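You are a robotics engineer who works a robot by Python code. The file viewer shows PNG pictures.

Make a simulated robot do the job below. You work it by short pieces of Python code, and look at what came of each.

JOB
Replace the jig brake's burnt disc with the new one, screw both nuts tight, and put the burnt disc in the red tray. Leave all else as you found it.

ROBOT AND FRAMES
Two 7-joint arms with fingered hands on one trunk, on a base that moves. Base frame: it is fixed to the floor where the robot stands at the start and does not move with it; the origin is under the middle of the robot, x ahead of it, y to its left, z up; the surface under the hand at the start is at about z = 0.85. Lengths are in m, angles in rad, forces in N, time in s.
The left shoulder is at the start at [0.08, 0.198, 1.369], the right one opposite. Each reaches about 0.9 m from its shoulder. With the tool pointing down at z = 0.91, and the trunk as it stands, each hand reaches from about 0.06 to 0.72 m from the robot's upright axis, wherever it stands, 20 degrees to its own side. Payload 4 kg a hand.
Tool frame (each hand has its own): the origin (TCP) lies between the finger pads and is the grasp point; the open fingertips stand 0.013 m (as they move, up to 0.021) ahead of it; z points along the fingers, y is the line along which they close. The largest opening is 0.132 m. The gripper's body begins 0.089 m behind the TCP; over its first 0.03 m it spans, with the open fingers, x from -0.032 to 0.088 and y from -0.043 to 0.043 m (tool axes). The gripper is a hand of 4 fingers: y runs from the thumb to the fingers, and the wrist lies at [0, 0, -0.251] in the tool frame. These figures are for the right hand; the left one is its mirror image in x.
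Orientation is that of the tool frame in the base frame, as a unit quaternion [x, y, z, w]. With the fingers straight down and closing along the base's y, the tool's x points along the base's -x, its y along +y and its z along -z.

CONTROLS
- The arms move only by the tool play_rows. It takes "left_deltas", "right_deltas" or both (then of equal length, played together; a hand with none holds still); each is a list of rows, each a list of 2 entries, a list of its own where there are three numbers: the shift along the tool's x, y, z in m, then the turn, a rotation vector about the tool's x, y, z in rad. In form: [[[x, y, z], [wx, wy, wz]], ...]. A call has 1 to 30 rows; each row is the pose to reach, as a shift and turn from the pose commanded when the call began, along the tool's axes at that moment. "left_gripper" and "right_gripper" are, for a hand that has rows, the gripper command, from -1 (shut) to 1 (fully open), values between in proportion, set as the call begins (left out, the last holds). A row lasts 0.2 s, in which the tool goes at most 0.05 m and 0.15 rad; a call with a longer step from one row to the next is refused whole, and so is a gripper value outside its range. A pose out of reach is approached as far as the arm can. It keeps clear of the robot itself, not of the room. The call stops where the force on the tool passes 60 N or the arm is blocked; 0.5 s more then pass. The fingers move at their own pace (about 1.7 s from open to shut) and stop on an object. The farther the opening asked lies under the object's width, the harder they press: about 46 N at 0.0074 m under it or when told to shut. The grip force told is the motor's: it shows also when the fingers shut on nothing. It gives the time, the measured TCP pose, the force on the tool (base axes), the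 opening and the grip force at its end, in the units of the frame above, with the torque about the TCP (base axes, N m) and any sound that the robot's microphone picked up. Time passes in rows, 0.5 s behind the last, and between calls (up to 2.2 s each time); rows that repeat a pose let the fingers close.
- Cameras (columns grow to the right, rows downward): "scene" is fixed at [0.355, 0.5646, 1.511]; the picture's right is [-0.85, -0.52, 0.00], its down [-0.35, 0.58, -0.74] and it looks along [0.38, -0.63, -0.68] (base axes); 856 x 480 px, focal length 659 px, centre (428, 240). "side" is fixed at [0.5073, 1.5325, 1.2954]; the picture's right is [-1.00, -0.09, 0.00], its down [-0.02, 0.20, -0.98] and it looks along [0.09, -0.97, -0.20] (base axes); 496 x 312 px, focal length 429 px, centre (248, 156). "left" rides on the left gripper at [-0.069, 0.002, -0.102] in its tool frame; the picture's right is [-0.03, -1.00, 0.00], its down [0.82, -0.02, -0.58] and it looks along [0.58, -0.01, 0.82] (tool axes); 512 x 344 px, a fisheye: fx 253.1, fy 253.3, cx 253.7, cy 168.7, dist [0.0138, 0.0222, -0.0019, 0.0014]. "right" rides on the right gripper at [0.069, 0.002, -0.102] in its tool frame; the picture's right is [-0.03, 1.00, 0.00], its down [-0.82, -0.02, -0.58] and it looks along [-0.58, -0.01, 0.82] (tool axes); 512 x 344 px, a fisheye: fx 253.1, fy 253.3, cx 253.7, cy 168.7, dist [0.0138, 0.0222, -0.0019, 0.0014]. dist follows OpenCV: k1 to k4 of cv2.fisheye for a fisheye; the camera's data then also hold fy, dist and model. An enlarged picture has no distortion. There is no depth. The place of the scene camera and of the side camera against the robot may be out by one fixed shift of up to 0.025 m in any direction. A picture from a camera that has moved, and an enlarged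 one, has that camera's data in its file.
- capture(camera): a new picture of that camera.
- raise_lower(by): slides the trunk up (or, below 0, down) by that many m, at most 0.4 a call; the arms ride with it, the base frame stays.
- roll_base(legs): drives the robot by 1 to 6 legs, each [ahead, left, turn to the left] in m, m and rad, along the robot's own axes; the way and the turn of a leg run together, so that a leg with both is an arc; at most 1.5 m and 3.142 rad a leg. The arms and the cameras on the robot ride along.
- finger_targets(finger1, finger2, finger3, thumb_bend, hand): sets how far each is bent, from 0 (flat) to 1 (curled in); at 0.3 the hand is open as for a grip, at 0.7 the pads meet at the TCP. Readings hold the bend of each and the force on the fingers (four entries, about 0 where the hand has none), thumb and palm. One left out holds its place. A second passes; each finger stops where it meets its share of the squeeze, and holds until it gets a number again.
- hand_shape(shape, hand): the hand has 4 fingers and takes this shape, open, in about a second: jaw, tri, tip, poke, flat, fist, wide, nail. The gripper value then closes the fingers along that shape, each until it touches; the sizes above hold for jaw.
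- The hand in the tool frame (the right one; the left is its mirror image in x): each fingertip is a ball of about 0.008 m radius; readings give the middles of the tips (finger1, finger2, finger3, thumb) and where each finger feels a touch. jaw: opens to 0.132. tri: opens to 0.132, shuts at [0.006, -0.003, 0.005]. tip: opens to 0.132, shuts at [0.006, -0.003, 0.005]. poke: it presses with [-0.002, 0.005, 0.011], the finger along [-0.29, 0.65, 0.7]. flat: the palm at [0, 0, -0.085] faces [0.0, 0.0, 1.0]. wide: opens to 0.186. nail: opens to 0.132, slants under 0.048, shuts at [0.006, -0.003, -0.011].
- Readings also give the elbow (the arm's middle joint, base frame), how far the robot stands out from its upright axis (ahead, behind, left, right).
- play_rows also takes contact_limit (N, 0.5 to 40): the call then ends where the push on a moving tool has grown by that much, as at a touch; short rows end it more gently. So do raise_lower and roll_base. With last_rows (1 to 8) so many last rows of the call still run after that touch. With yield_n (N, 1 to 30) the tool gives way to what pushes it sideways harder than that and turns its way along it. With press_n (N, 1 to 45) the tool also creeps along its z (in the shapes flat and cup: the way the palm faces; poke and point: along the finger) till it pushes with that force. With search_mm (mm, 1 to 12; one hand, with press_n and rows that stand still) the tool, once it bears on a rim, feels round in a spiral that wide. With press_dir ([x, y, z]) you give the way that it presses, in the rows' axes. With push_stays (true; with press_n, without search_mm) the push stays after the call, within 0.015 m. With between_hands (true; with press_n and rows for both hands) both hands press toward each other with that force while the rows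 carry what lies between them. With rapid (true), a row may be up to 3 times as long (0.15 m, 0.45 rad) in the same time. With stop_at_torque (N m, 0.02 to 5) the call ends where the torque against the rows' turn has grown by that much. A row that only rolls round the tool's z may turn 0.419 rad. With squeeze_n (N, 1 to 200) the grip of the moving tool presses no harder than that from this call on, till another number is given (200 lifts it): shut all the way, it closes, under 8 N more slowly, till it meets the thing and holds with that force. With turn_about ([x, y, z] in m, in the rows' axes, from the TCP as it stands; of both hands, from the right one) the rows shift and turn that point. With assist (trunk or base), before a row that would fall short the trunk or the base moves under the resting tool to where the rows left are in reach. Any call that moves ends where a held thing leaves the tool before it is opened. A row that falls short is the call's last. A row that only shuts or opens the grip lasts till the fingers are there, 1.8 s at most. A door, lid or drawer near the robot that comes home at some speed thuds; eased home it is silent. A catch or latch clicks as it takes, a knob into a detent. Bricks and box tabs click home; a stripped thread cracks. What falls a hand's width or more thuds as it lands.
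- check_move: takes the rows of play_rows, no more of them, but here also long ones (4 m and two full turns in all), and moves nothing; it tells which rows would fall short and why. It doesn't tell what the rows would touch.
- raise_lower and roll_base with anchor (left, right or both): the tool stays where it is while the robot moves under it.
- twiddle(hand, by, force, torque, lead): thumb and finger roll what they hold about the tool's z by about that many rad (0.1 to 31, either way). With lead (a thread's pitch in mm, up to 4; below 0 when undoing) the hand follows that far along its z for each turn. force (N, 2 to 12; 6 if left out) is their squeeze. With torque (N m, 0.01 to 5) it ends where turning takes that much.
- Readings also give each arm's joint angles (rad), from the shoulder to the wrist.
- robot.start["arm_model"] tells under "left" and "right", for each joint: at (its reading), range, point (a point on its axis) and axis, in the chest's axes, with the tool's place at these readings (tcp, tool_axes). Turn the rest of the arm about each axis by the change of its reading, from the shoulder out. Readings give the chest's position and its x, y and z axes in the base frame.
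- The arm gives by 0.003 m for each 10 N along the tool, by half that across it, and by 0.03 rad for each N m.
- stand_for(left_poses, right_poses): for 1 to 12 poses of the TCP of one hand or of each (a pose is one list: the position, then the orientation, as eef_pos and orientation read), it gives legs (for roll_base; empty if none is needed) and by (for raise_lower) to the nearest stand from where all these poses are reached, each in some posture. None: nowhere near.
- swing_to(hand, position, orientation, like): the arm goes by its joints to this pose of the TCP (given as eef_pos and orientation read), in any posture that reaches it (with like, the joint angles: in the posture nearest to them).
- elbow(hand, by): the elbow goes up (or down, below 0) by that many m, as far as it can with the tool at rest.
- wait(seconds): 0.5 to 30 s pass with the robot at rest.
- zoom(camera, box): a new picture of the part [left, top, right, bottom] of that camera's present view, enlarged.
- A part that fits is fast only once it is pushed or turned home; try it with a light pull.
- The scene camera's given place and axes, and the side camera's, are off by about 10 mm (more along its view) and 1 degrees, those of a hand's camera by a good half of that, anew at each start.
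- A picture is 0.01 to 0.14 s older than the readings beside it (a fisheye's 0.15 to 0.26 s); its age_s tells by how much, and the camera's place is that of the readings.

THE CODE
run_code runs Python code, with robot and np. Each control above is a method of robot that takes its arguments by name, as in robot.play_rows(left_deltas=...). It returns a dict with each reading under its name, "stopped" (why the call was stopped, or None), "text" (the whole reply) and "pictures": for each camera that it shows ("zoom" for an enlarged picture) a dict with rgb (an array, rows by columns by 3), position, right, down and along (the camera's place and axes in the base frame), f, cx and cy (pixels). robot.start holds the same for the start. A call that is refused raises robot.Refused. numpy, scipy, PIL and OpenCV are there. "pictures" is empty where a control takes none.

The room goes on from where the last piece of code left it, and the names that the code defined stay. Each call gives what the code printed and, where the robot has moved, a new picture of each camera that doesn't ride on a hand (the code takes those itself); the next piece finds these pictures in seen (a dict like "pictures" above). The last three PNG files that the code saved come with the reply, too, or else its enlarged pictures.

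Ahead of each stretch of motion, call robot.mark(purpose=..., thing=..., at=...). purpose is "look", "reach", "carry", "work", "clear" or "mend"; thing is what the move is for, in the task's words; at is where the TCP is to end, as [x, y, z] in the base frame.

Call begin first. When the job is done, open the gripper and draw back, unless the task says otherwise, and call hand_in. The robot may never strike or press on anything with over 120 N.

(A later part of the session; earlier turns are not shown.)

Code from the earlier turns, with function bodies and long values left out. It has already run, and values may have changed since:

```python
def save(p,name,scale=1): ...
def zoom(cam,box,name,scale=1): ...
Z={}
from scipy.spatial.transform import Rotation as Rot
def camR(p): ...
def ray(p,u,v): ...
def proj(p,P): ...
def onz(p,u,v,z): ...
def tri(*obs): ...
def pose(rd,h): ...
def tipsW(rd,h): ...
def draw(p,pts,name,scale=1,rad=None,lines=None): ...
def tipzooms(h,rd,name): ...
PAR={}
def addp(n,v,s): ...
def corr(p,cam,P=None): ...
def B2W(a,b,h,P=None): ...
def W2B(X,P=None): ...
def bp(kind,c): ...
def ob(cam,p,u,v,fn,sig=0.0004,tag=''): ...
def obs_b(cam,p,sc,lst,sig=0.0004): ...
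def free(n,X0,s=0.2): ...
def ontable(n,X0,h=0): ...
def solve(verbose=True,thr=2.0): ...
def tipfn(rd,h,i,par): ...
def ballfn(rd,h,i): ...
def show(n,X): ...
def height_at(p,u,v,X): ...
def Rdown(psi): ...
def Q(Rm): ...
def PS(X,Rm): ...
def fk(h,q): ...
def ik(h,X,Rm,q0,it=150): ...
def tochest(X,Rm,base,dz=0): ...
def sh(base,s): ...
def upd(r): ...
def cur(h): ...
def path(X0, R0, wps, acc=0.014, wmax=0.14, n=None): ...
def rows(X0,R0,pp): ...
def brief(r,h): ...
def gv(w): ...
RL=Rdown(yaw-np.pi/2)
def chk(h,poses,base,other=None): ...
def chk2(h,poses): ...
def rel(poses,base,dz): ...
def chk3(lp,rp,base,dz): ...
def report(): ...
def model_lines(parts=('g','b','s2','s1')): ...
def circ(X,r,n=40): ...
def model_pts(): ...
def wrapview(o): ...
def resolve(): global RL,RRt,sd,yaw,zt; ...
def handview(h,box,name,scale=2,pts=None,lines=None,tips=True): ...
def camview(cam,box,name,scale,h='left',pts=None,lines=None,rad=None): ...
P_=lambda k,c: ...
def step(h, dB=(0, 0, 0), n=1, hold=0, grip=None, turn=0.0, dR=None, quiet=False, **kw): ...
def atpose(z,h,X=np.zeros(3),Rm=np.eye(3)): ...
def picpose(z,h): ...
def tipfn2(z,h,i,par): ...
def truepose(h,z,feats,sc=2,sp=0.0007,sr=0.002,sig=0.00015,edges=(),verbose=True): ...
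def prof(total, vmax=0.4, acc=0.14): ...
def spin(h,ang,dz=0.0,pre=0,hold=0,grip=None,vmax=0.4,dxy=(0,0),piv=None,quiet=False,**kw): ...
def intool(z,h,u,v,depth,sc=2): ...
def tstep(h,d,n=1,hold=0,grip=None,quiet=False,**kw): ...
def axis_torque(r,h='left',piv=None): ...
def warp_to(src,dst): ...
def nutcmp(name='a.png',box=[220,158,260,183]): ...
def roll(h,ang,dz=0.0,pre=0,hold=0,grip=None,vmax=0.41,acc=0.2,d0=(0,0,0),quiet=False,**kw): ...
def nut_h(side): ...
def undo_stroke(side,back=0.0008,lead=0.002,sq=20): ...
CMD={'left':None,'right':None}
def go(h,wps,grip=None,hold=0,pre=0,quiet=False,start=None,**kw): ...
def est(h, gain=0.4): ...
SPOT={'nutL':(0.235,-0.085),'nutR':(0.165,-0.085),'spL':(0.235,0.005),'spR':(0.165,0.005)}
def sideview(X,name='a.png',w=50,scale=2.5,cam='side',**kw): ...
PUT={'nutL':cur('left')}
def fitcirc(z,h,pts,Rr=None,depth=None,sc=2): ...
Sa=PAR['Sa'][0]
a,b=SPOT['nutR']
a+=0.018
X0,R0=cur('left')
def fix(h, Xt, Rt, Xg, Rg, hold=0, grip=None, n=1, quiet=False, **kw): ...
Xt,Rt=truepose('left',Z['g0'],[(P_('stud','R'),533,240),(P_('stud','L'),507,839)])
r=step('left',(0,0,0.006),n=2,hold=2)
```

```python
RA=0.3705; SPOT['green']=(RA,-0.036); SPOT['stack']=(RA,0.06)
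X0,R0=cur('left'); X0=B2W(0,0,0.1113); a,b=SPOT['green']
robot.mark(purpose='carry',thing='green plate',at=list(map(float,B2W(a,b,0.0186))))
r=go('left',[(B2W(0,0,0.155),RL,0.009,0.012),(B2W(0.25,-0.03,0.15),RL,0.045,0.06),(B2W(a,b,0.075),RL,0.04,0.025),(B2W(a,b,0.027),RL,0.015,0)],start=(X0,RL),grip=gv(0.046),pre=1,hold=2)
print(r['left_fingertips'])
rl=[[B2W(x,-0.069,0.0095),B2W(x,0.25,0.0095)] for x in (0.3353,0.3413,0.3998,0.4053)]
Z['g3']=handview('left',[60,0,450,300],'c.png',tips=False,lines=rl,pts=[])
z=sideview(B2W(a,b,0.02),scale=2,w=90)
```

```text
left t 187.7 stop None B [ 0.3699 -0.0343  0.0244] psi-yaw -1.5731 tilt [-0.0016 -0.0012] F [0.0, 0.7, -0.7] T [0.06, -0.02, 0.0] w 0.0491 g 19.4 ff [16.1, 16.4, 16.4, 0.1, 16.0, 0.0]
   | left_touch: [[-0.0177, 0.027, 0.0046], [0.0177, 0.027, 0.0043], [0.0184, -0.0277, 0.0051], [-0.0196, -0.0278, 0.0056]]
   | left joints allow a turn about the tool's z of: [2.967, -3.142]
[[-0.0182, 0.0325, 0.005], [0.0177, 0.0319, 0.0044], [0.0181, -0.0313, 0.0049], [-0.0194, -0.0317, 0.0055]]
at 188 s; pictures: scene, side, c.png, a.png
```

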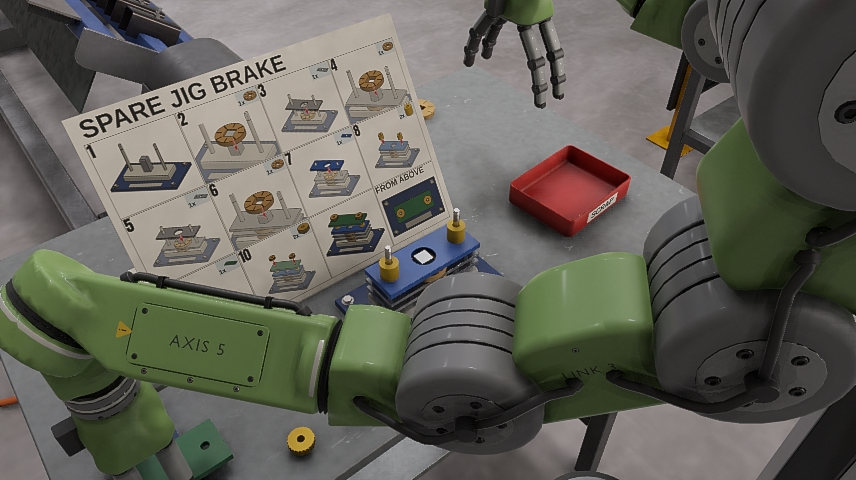

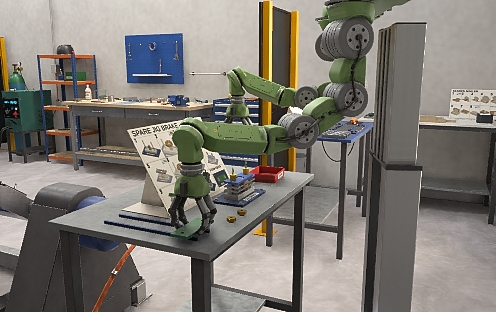

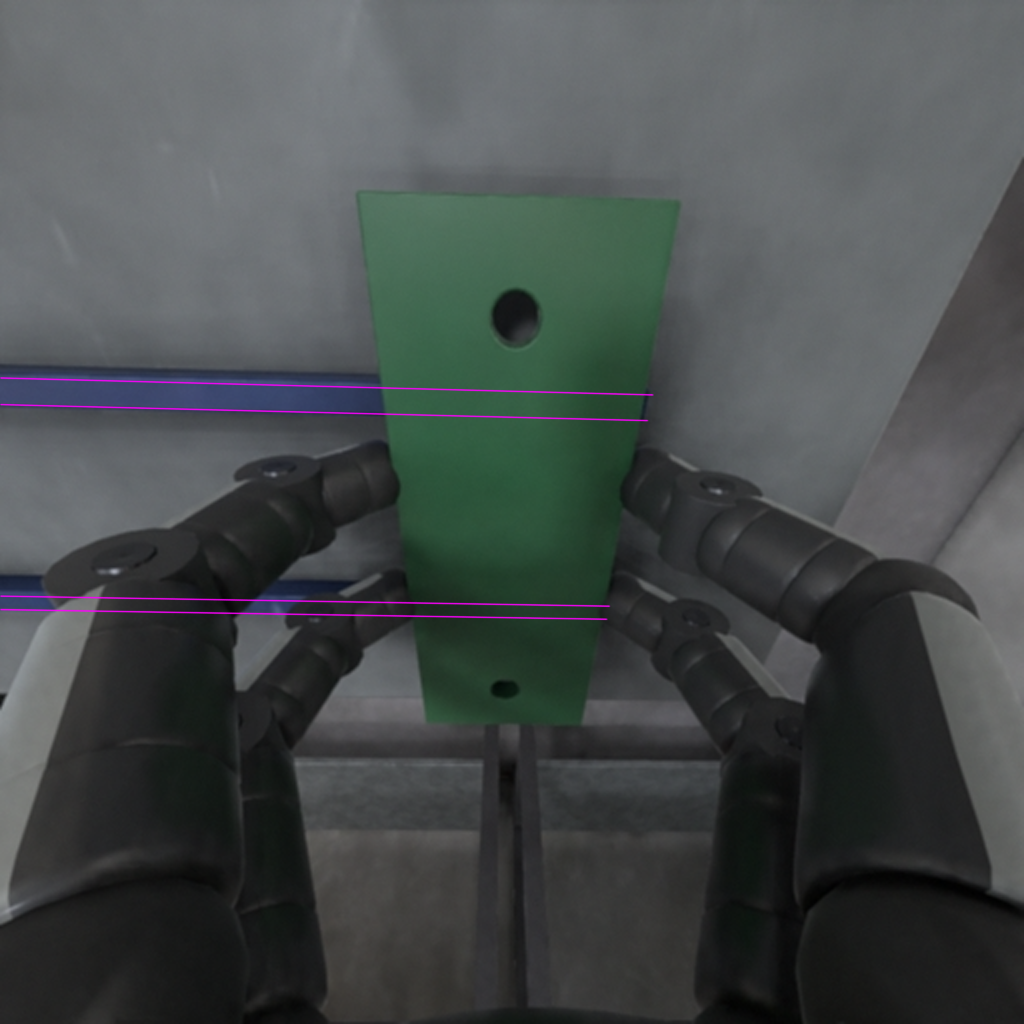

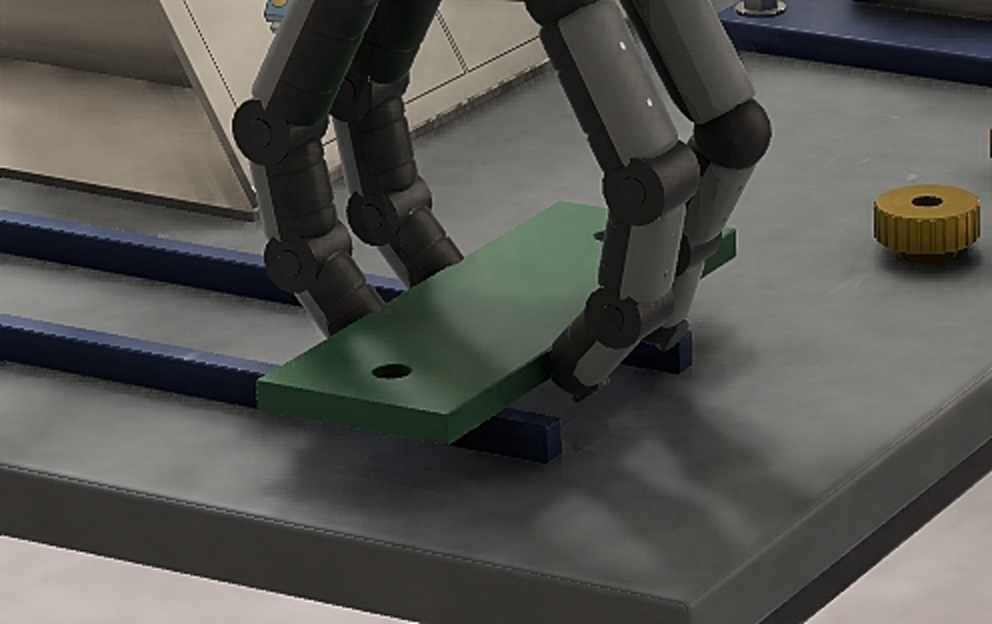

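```python
r=step('left',(0,-0.001,-0.010),n=6,contact_limit=3.0)
PUT['green']=cur('left')
if r['stopped']:
    X0,R0=cur('left')
    robot.mark(purpose='clear',thing='green plate',at=list(map(float,X0+[0,0,0.05])))
    r=tstep('left',[0,0,0],hold=1,grip=gv(0.066))
    Z['green_put']=handview('left',[110,0,400,290],'b.png',tips=False,pts=[])
    XT=B2W(Sa+0.018,0,0.0945)
    robot.mark(purpose='reach',thing='left spacer',at=list(map(float,XT)))
    r=go('left',[(X0+[0,0,0.06],RL,0.02,0.03),(B2W(0.22,-0.02,0.15),RL,0.045,0.05),(XT+[0,0,0.055],RL,0.04,0.02),(XT+[0,0,0.042],RL,0.02,0)],grip=gv(0.069))
    r=go('left',[(XT,RL,0.014,0)],grip=gv(0.040),hold=3,start=est('left'))
    Z['s0']=handview('left',[185,45,325,185],'c.png',tips=False)
```

```text
left t 189.7 stop stopped in row 6 (left hand): the force on the tool changed by as much as was asked; the commanded pose now lies on the row's line, as far along as the tool got B [ 0.3701 -0.0364  0.0163] psi-yaw -1.5731 tilt [ 0.0012 -0.0016] F [0.3, -1.0, 0.3] T [-0.02, -0.08, 0.01] w 0.0491 g 18.7 ff [16.6, 16.6, 16.6, 0.0, 16.1, 0.1]
   | left_touch: [[-0.0181, 0.0275, 0.0048], [0.0172, 0.027, 0.0045], [0.0179, -0.0267, 0.0055], [-0.0187, -0.0266, 0.005]]
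   | left joints allow a turn about the tool's z of: [2.967, -3.142]
   | stopped in row 6 (left hand): the force on the tool changed by as much as was asked; the commanded pose now lies on the row's line, as far along as the tool got
left t 191.0 stop None B [ 0.3701 -0.0368  0.0165] psi-yaw -1.5731 tilt [-0.0016 -0.0012] F [-0.2, -0.8, -1.0] T [-0.01, 0.02, 0.01] w 0.0649 g 0.0 ff [0.0, 0.1, 0.1, 0.0, 0.0, 0.0]
   | left joints allow a turn about the tool's z of: [2.967, -3.142]
left t 194.8 stop None B [0.0697 0.0014 0.1375] psi-yaw -1.5731 tilt [-0.0016 -0.0012] F [0.4, 0.2, 0.3] T [-0.04, 0.04, 0.0] w 0.0682 g 0.1 ff [0.1, 0.0, 0.0, 0.0, 0.1, 0.1]
   | left joints allow a turn about the tool's z of: [4.189, -2.094]
left t 196.5 stop None B [ 0.0694 -0.0001  0.0928] psi-yaw -1.5731 tilt [-0.0016 -0.0012] F [1.2, 0.0, 0.3] T [0.0, 0.03, -0.03] w 0.0404 g 0.0 ff [0.1, 0.0, 0.0, 0.0, 0.1, 0.1]
   | left joints allow a turn about the tool's z of: [4.189, -2.269]
at 197 s; pictures: scene, side, b.png, c.png
```

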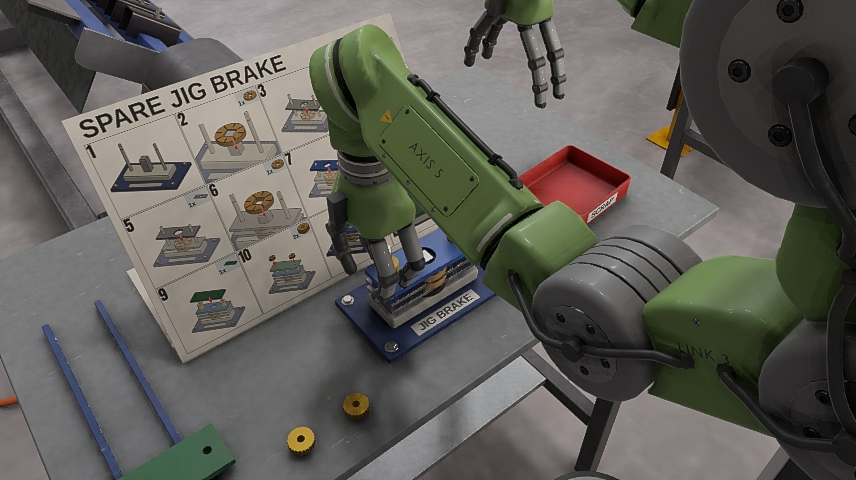

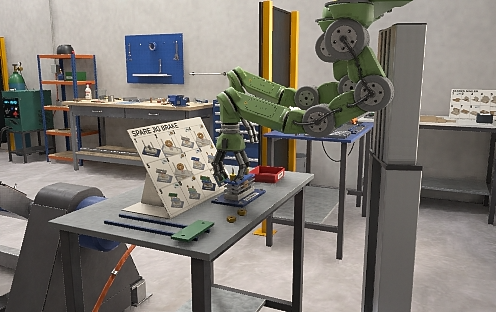

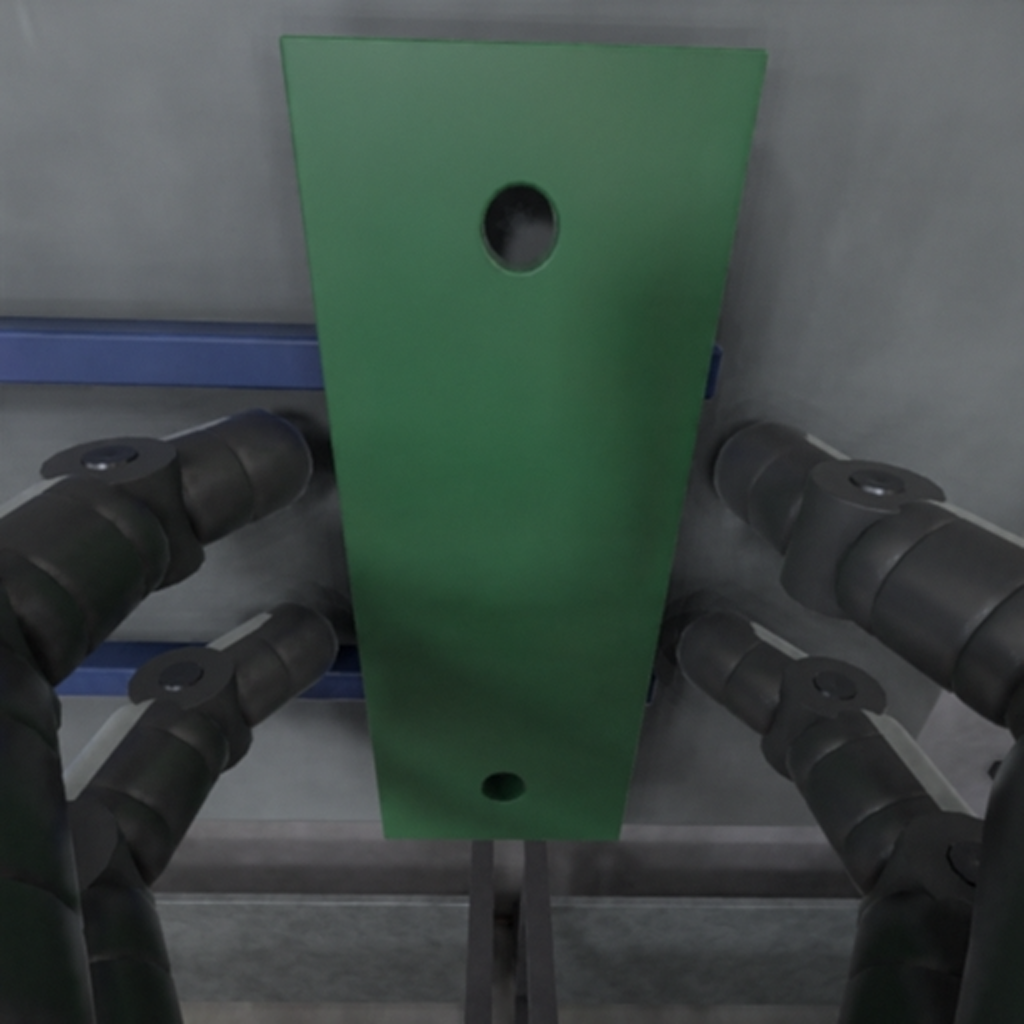

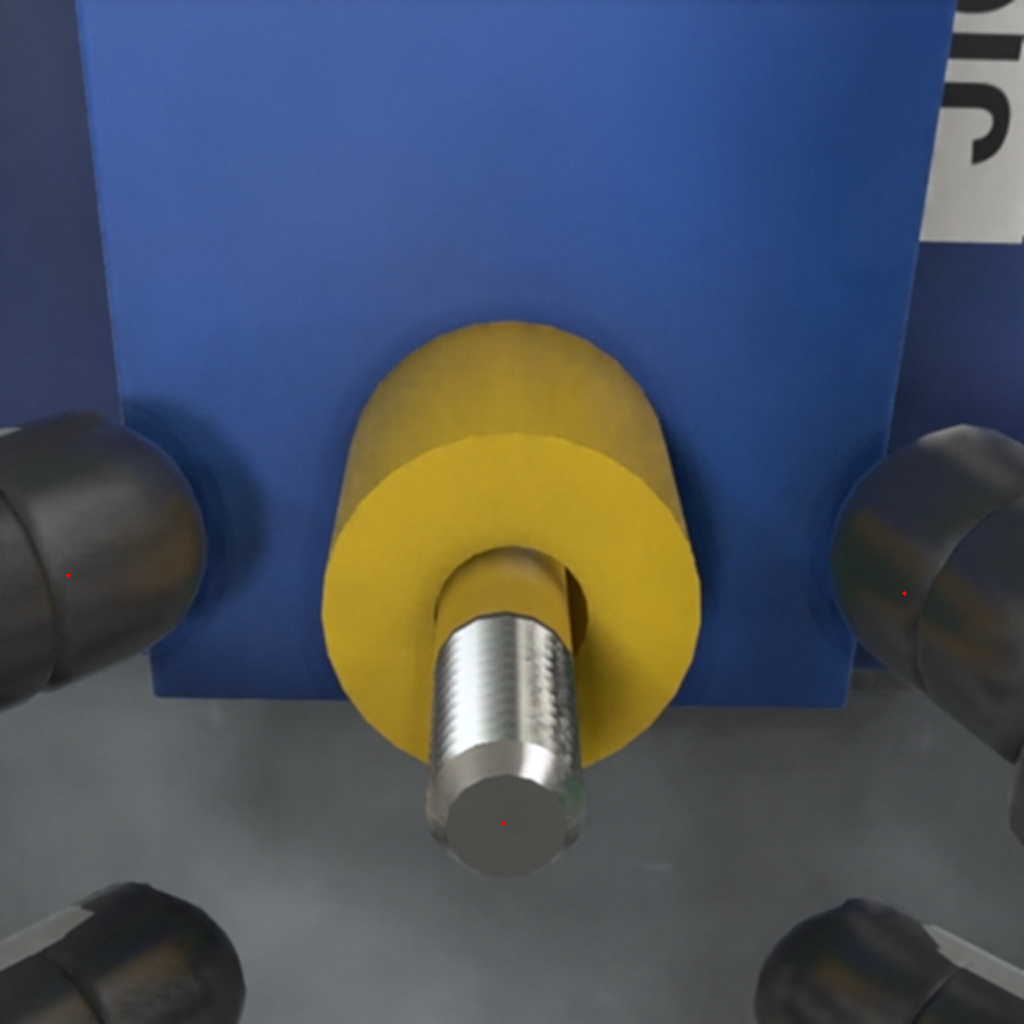

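```python
s,e=fitcirc(Z['s0'],'left',[(322,612),(701,608),(515,433),(400,745),(640,730),(400,472),(630,475)],depth=-0.0036); print(s,e)
r=tstep('left',[s[0]+0.0178,s[1]-0.0003,0],hold=10,grip=-1,squeeze_n=7); print(r['left_fingertips'])
Z['s1']=handview('left',[185,45,325,185],'b.png',tips=False)
a,b=SPOT['spL']; a+=0.018
robot.mark(purpose='carry',thing='left spacer',at=list(map(float,B2W(a,b,0.019))))
r=step('left',(0,0,0.02),n=4,hold=1)
Z['s2']=handview('left',[185,45,325,185],'c.png',tips=False)
z=zoom('right',[310,275,360,325],'a.png',1.5)
```

```text
[-0.0174  0.0008  0.0113] 0.0001415054446900349
left t 199.7 stop None B [ 0.0703 -0.      0.0941] psi-yaw -1.5731 tilt [-0.0016 -0.0012] F [0.3, 0.3, 0.9] T [0.01, -0.01, 0.0] w 0.0116 g 6.8 ff [6.6, 0.1, 0.1, 0.0, 6.4, 0.0]
   | left_touch: [[-0.0183, 0.0125, 0.0045], -, -, [-0.0178, -0.011, 0.005]]
   | left joints allow a turn about the tool's z of: [4.189, -2.269]
[[-0.0179, 0.0173, 0.0047], [0.0178, 0.006, 0.0054], [0.0176, -0.0041, 0.0055], [-0.0185, -0.0167, 0.0049]]
left t 201.0 stop None B [0.0698 0.0003 0.1153] psi-yaw -1.5731 tilt [-0.0012  0.0016] F [-0.2, -0.9, -0.3] T [-0.01, 0.03, 0.01] w 0.0115 g 7.1 ff [6.6, 0.0, 0.0, 0.0, 6.5, 0.1]
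   | left_touch: [[-0.019, 0.0114, 0.0053], -, -, [-0.0183, -0.0121, 0.0052]]
   | left joints allow a turn about the tool's z of: [4.189, -2.094]
at 201 s; pictures: scene, side, b.png, c.png, a.png
```

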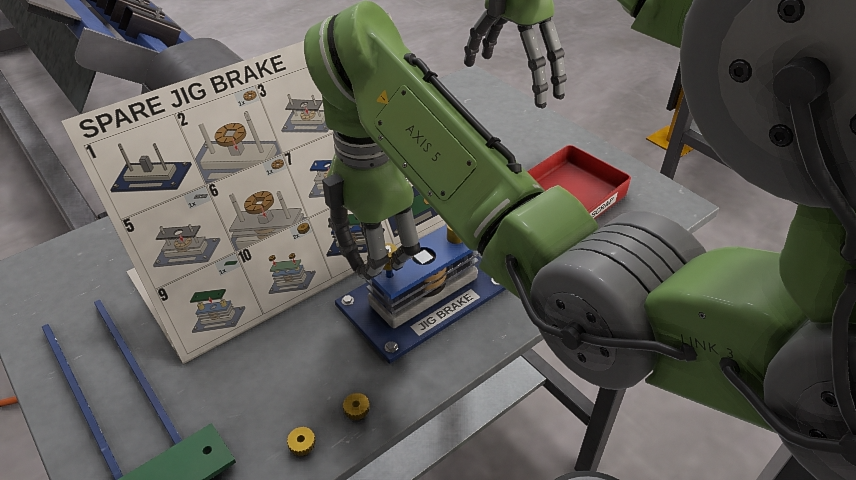

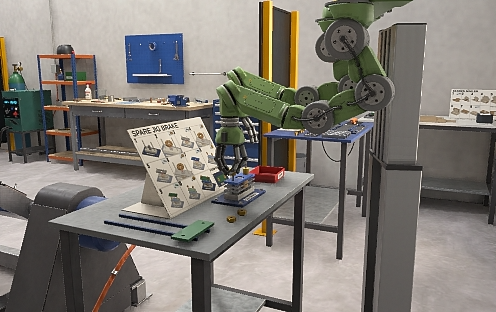

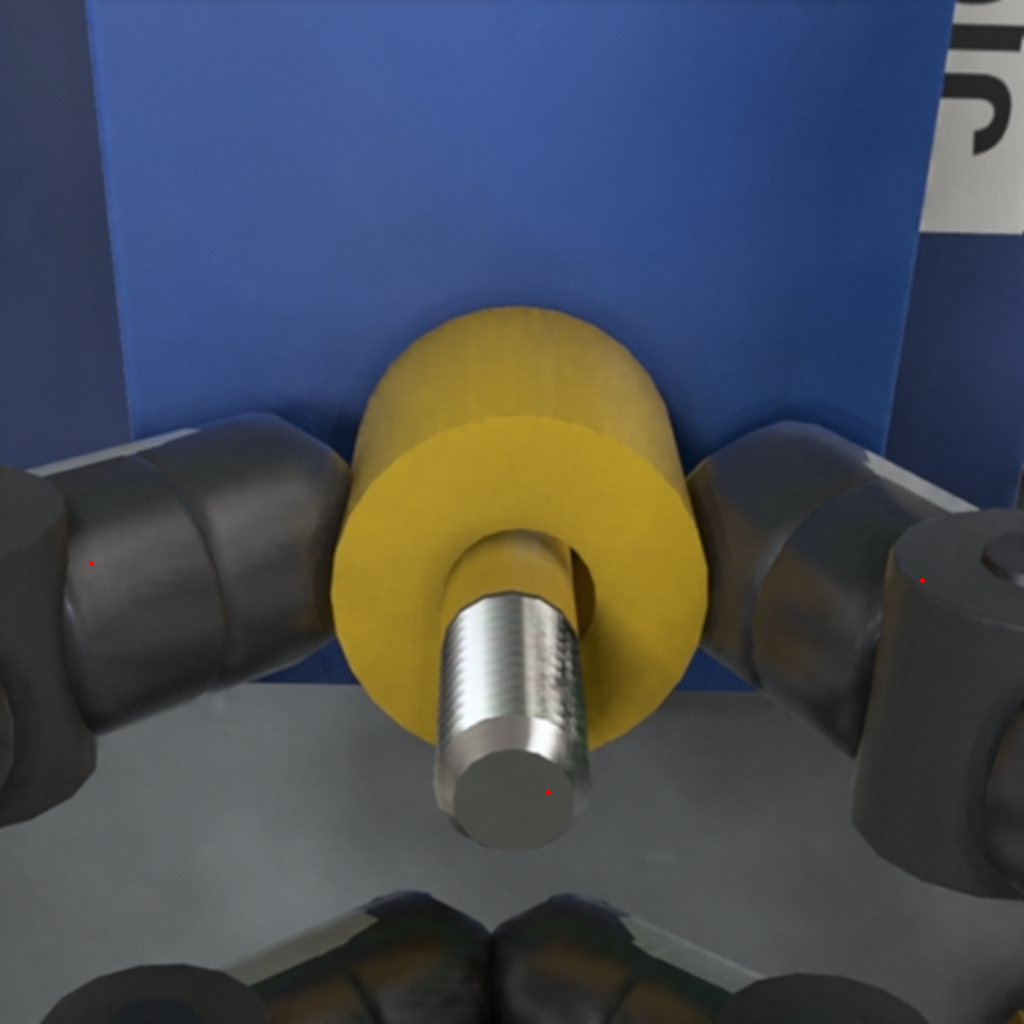

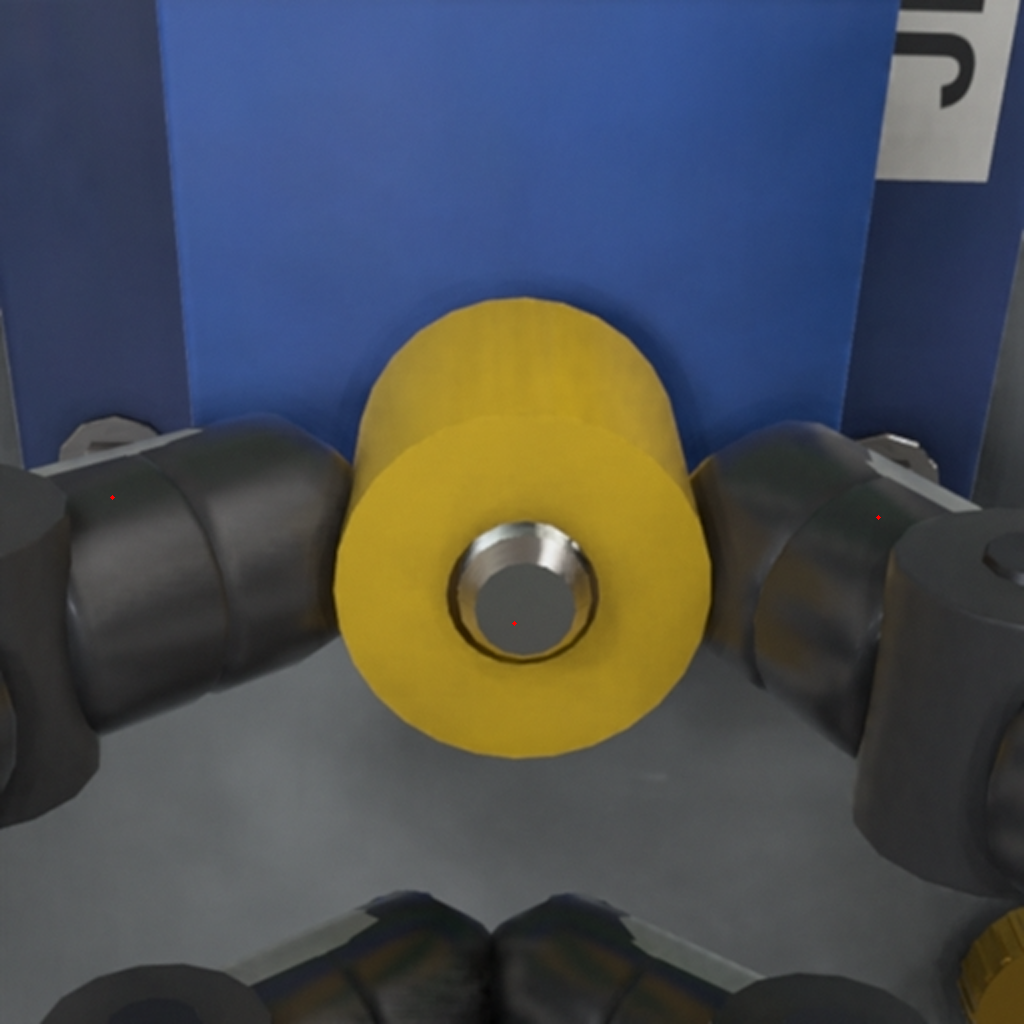

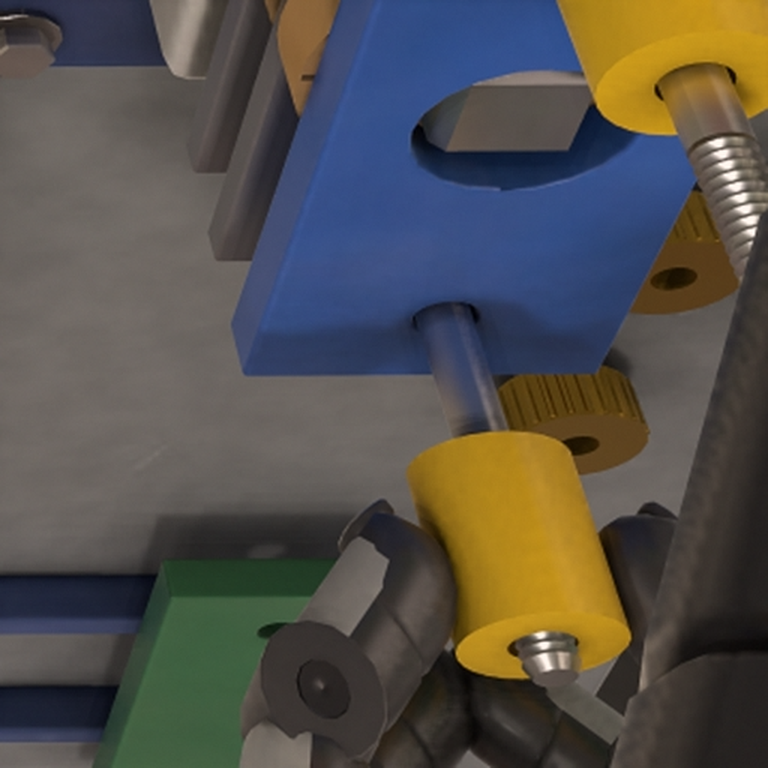

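```python
X0,R0=cur('left')
r=go('left',[(X0+[0,0,0.045],RL,0.012,0.012),(B2W(0.2,0.003,0.15),RL,0.04,0.05),(B2W(a,b,0.075),RL,0.04,0.02),(B2W(a,b,0.025),RL,0.015,0)])
r=step('left',(0,0,-0.009),n=6,contact_limit=2.0)
if r['stopped']:
    PUT['spL']=cur('left'); X0,R0=cur('left')
    robot.mark(purpose='clear',thing='left spacer',at=list(map(float,X0+[0,0,0.05])))
    r=tstep('left',[0,0,0],hold=1,grip=gv(0.040),quiet=True)
    Z['spL_put']=handview('left',[185,45,325,185],'b.png',tips=False,pts=[])
    XT=B2W(-Sa+0.018,0,0.094)
    robot.mark(purpose='reach',thing='right spacer',at=list(map(float,XT)))
    r=go('left',[(X0+[0,0,0.06],RL,0.02,0.03),(B2W(0.15,0,0.16),RL,0.045,0.04),(XT+[0,0,0.06],RL,0.04,0.02),(XT,RL,0.014,0)],hold=3)
    Z['s0']=handview('left',[185,45,325,185],'c.png',tips=False)
```

```text
left t 204.3 stop None B [0.2556 0.0058 0.0261] psi-yaw -1.5614 tilt [-0.0044 -0.0007] F [-0.4, 0.3, 0.9] T [-0.01, 0.03, -0.04] w 0.0107 g 6.9 ff [6.4, 0.1, 0.0, 0.0, 6.4, 0.0]
   | left_touch: [[-0.0184, 0.0117, 0.0064], -, -, [-0.0172, -0.0107, 0.0054]]
   | left joints allow a turn about the tool's z of: [3.316, -2.793]
left t 206.1 stop stopped in row 6 (left hand): the force on the tool changed by as much as was asked; the commanded pose now lies on the row's line, as far along as the tool got B [0.2548 0.0045 0.0191] psi-yaw -1.5614 tilt [-0.0044 -0.0007] F [-0.3, -0.2, 0.4] T [0.01, -0.01, 0.01] w 0.0116 g 7.1 ff [7.0, 0.0, 0.0, 0.1, 7.1, 0.0]
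   | left_touch: [[-0.0186, 0.0112, 0.0047], -, -, [-0.0181, -0.0114, 0.0046]]
   | left joints allow a turn about the tool's z of: [3.316, -2.793]
   | stopped in row 6 (left hand): the force on the tool changed by as much as was asked; the commanded pose now lies on the row's line, as far along as the tool got
left t 212.5 stop None B [-0.033   0.0002  0.0947] psi-yaw -1.5742 tilt [0.0044 0.0007] F [-0.3, 0.2, 0.9] T [-0.01, 0.03, -0.01] w 0.0403 g 0.1 ff [0.0, 0.1, 0.0, 0.0, 0.0, 0.0]
   | left joints allow a turn about the tool's z of: [4.538, -1.92]
at 212 s; pictures: scene, side, b.png, c.png
```

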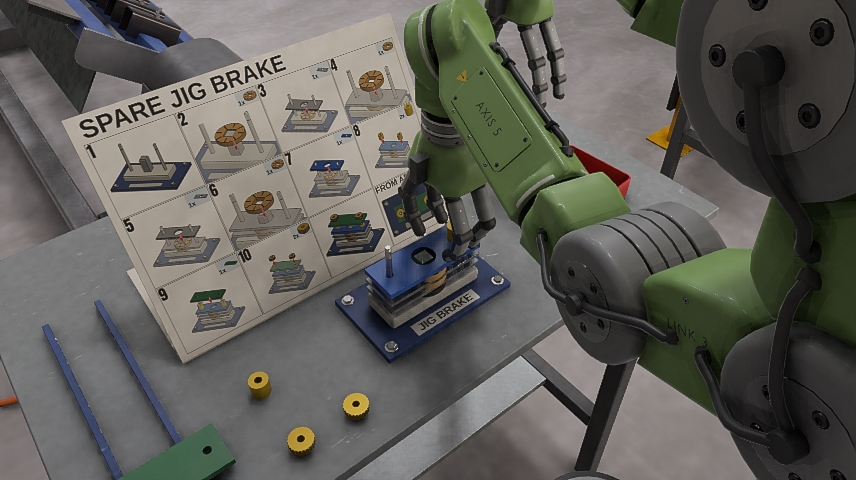

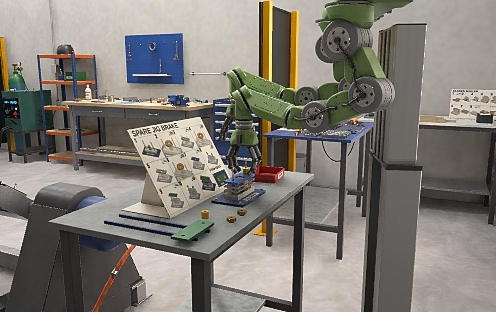

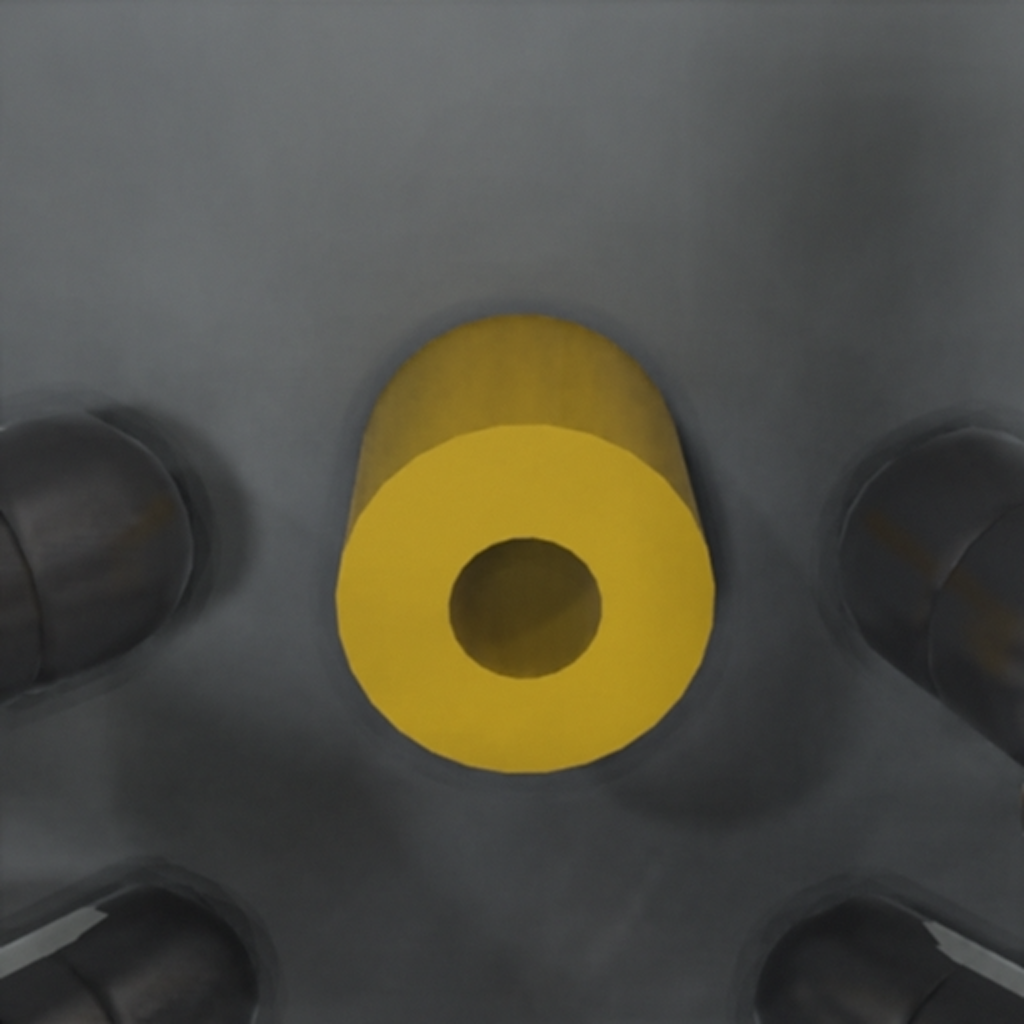

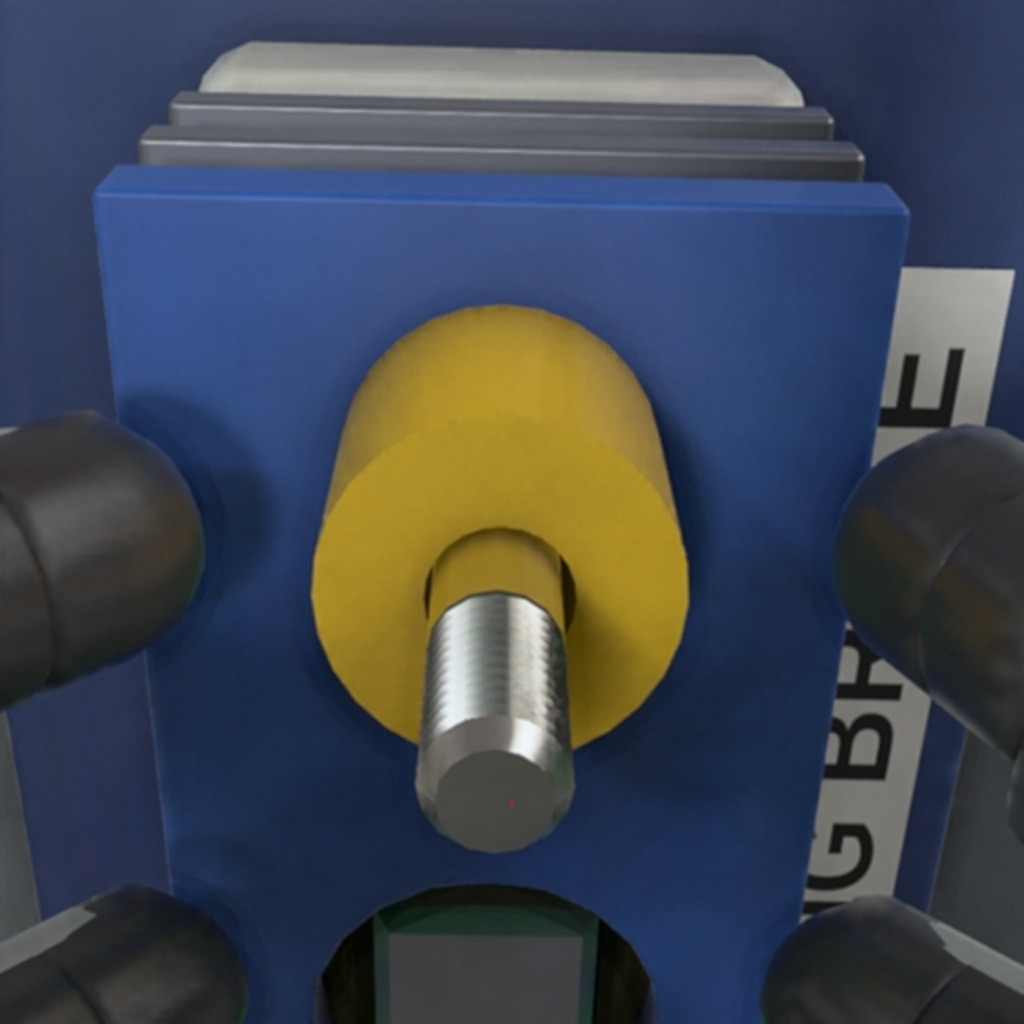

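```python
s,e=fitcirc(Z['s0'],'left',[(312,590),(689,590),(503,416),(400,735),(610,735)],Rr=0.0113); print(s,e)
r=tstep('left',[0.0,s[1]-0.0003,0],hold=10,grip=-1,squeeze_n=7)
assert r['left_finger forces'][0]>4 and r['left_finger forces'][4]>4
a,b=SPOT['spR']; a+=0.018
robot.mark(purpose='carry',thing='right spacer',at=list(map(float,B2W(a,b,0.02))))
X0=B2W(-Sa+0.018,0,0.0945); X0=(X0+cur('left')[0])/2
r=go('left',[(X0+[0,0,0.07],RL,0.009,0.015),(B2W(a-0.02,b,0.165),RL,0.04,0.04),(B2W(a,b,0.08),RL,0.04,0.02),(B2W(a,b,0.025),RL,0.015,0)],start=(X0,RL))
assert r['left_finger forces'][0]>4 and r['left_finger forces'][4]>4
r=step('left',(0,0,-0.009),n=6,contact_limit=2.0)
if r['stopped']:
    PUT['spR']=cur('left'); X0,R0=cur('left')
    robot.mark(purpose='clear',thing='right spacer',at=list(map(float,X0+[0,0,0.05])))
    r=tstep('left',[0,0,0],hold=1,grip=gv(0.040),quiet=True)
    Z['spR_put']=handview('left',[185,45,325,185],'b.png',tips=False,pts=[])
    HB=(PAR['bt'][0]+PAR['bb'][0])/2+0.005
    XT=B2W(0,0,HB); print(HB)
    robot.mark(purpose='reach',thing='blue plate',at=list(map(float,XT)))
    r=go('left',[(X0+[0,0,0.07],RL,0.02,0.03),(B2W(0.14,0,0.16),RL,0.045,0.035),(B2W(0,0,0.155),RL,0.04,0.025),(XT,RL,0.016,0)],grip=gv(0.068),hold=3)
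    Z['b0']=handview('left',[110,0,400,290],'c.png',tips=False,lines=model_lines(('b',)))
```

```text
[-0.0186  0.0015 -0.0037] 0.00013360030602465461
left t 215.1 stop None B [-0.0325  0.0004  0.0951] psi-yaw -1.5742 tilt [0.0061 0.0018] F [-0.4, 0.5, 0.7] T [-0.01, 0.01, -0.01] w 0.0106 g 7.0 ff [5.6, 0.1, 0.0, 0.1, 6.4, 0.0]
   | left_touch: [[-0.0199, 0.013, 0.0049], -, -, [-0.0195, -0.0106, 0.0049]]
   | left joints allow a turn about the tool's z of: [4.538, -1.92]
left t 219.8 stop None B [0.1829 0.0057 0.0255] psi-yaw -1.5742 tilt [0.0044 0.0007] F [-0.6, -0.7, -0.1] T [-0.02, -0.01, -0.02] w 0.0107 g 6.6 ff [5.4, 0.0, 0.1, 0.1, 5.8, 0.0]
   | left_touch: [[-0.0202, 0.0121, 0.0047], -, -, [-0.0192, -0.0102, 0.0048]]
   | left joints allow a turn about the tool's z of: [3.665, -2.618]
left t 221.6 stop stopped in row 6 (left hand): the force on the tool changed by as much as was asked; the commanded pose now lies on the row's line, as far along as the tool got B [0.1824 0.0065 0.0184] psi-yaw -1.5742 tilt [0.0044 0.0007] F [0.1, -0.3, 0.4] T [0.01, 0.01, 0.02] w 0.0105 g 7.2 ff [6.0, 0.1, 0.0, 0.0, 6.3, 0.0]
   | left_touch: [[-0.0201, 0.0132, 0.0053], -, -, [-0.0185, -0.0101, 0.005]]
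   | left joints allow a turn about the tool's z of: [3.491, -2.793]
   | stopped in row 6 (left hand): the force on the tool changed by as much as was asked; the commanded pose now lies on the row's line, as far along as the tool got
0.07523233049806324
left t 227.3 stop None B [-0.0009 -0.001   0.0727] psi-yaw -1.573 tilt [ 0.0023 -0.0033] F [0.0, -0.5, -0.4] T [0.03, 0.0, 0.02] w 0.0677 g 0.2 ff [0.0, 0.0, 0.0, 0.0, 0.0, 0.1]
   | left joints allow a turn about the tool's z of: [4.363, -2.094]
at 227 s; pictures: scene, side, b.png, c.png
```

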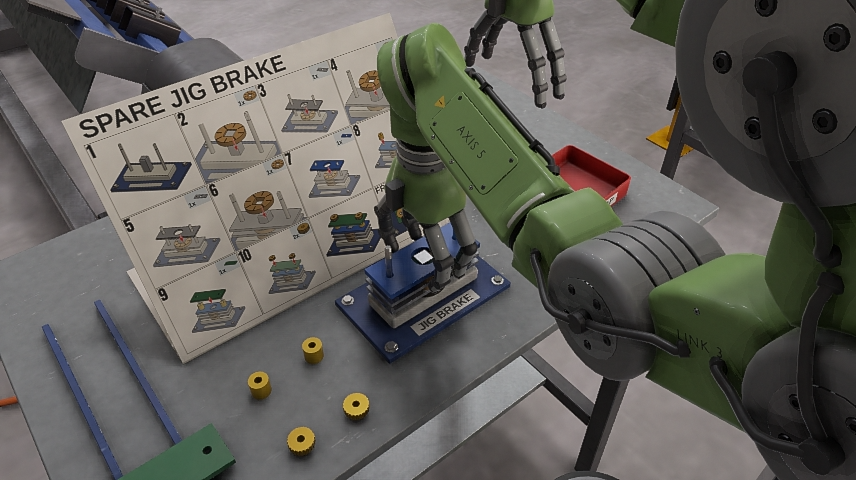

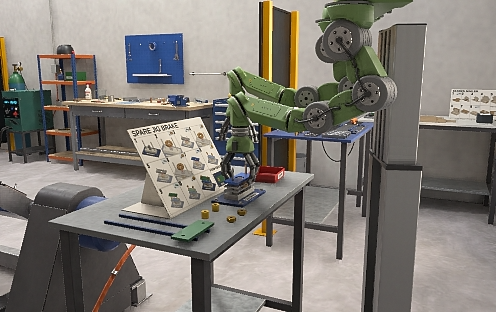

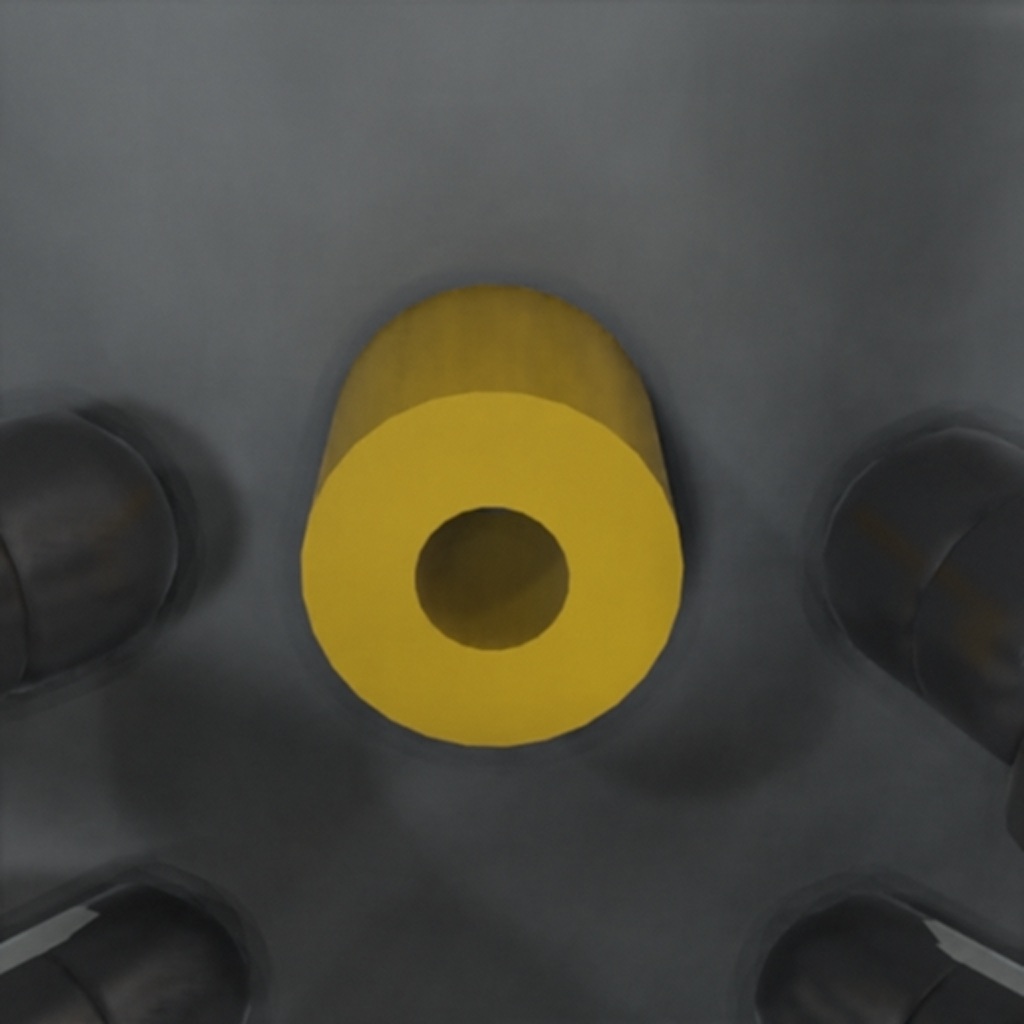

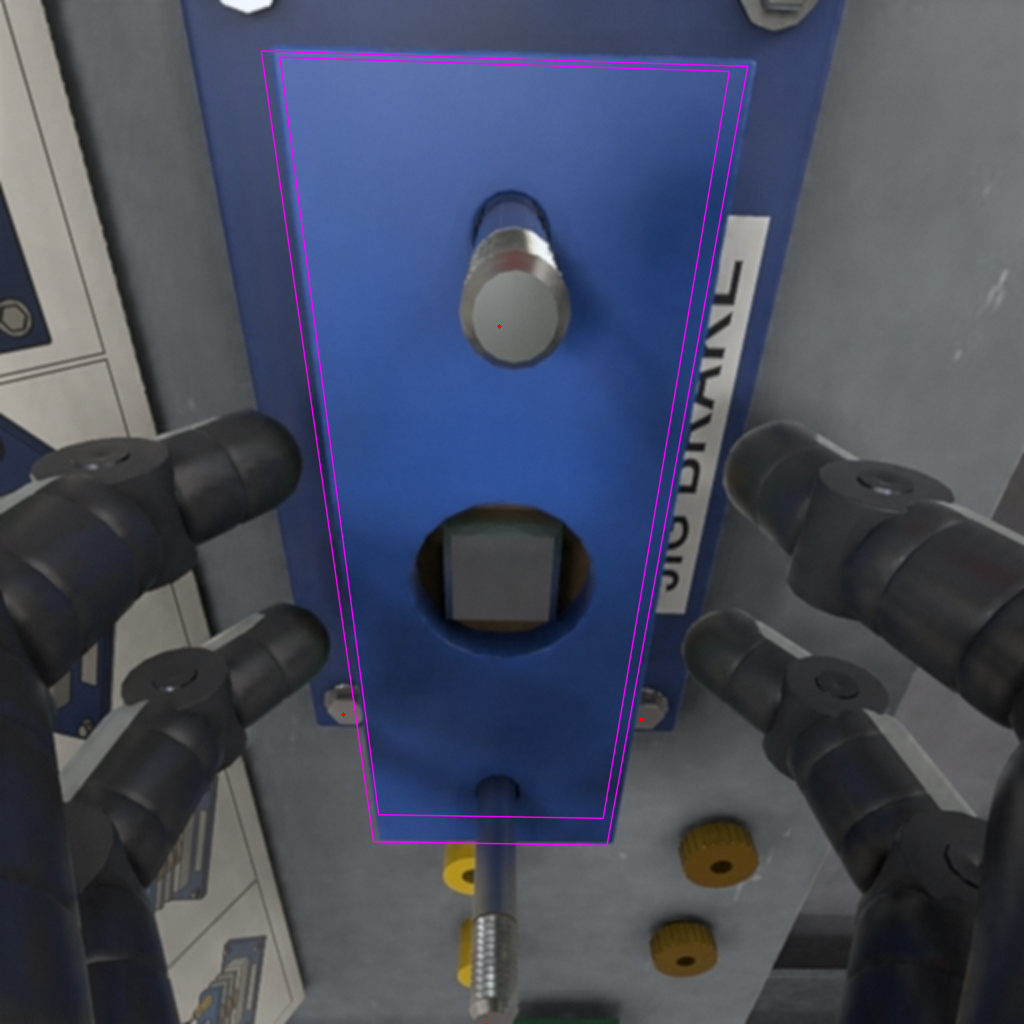

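```python
Xt,Rt=truepose('left',Z['b0'],[(P_('stud','R'),515,318),(P_('stud','L'),493,1019),(P_('bolt','FL'),345,709),(P_('bolt','NL'),647,715)],sig=0.0002)
def plate_to_stack(name,H,hput,limit=3.0):
    a,b=SPOT['stack']
    robot.mark(purpose='carry',thing=name,at=list(map(float,B2W(a,b,hput))))
    r=go('left',[(B2W(0,0,0.158),RL,0.010,0.012),(B2W(0.25,0.02,0.155),RL,0.045,0.06),(B2W(a,b,hput+0.06),RL,0.04,0.025),(B2W(a,b,hput+0.006),RL,0.015,0)],start=(B2W(0,0,H),RL))
    assert not r['stopped'] and min(r['left_finger forces'][i] for i in (0,1,2,4))>3
    return r
r=fix('left',Xt,Rt,B2W(0,0,HB),RL,hold=5,grip=gv(0.047),squeeze_n=30); print(r['left_fingertips'])
Z['b1']=handview('left',[110,0,400,290],'b.png',tips=False,pts=[])
r=plate_to_stack('blue plate',HB,0.0165)
r=step('left',(0,0,-0.010),n=6,contact_limit=3.0)
Z['b2']=handview('left',[110,0,400,290],'c.png',tips=False,pts=[])
z=sideview(B2W(RA,0.06,0.02),scale=2,w=90)
```

```text
true B [-0.0005 -0.0017  0.0739] psi -1.5714 corr [ 0.4081  0.6608  0.7315  4.4921 -1.9916  0.9102] maxres mm 0.43
left t 229.0 stop None B [0.     0.0006 0.0761] psi-yaw -1.5731 tilt [-0.001  -0.0056] F [-0.7, -0.7, 0.9] T [0.0, 0.0, -0.02] w 0.0496 g 16.3 ff [15.6, 15.7, 15.9, 0.1, 16.1, 0.0]
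   | left_touch: [[-0.0179, 0.0268, 0.0059], [0.0179, 0.0264, 0.0048], [0.0187, -0.0273, 0.0052], [-0.0178, -0.0277, 0.0037]]
   | left joints allow a turn about the tool's z of: [4.363, -2.094]
[[-0.0181, 0.0319, 0.0049], [0.0179, 0.0332, 0.0045], [0.0178, -0.032, 0.0054], [-0.0182, -0.0318, 0.0036]]
left t 234.3 stop None B [0.3719 0.0611 0.0215] psi-yaw -1.5714 tilt [-0.0026 -0.0067] F [-0.4, 0.2, -2.8] T [0.0, 0.0, -0.03] w 0.0496 g 15.1 ff [13.7, 14.4, 14.2, 0.0, 13.7, 0.0]
   | left_touch: [[-0.0179, 0.0272, 0.0044], [0.0179, 0.0266, 0.0054], [0.0181, -0.027, 0.0041], [-0.0181, -0.0264, 0.0046]]
   | left joints allow a turn about the tool's z of: [2.967, -3.142]
left t 235.4 stop stopped in row 3 (left hand): the force on the tool changed by as much as was asked; the commanded pose now lies on the row's line, as far along as the tool got B [0.3724 0.0616 0.02  ] psi-yaw -1.5714 tilt [-0.0026 -0.0067] F [0.9, -0.2, -2.4] T [0.01, -0.02, -0.02] w 0.0496 g 15.8 ff [14.2, 14.7, 14.4, 0.0, 14.0, 0.1]
   | left_touch: [[-0.0179, 0.0272, 0.0055], [0.0179, 0.0268, 0.0045], [0.018, -0.0269, 0.0058], [-0.0175, -0.0272, 0.0053]]
   | left joints allow a turn about the tool's z of: [2.967, -3.142]
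   | stopped in row 3 (left hand): the force on the tool changed by as much as was asked; the commanded pose now lies on the row's line, as far along as the tool got
at 235 s; pictures: scene, side, b.png, c.png, a.png
```

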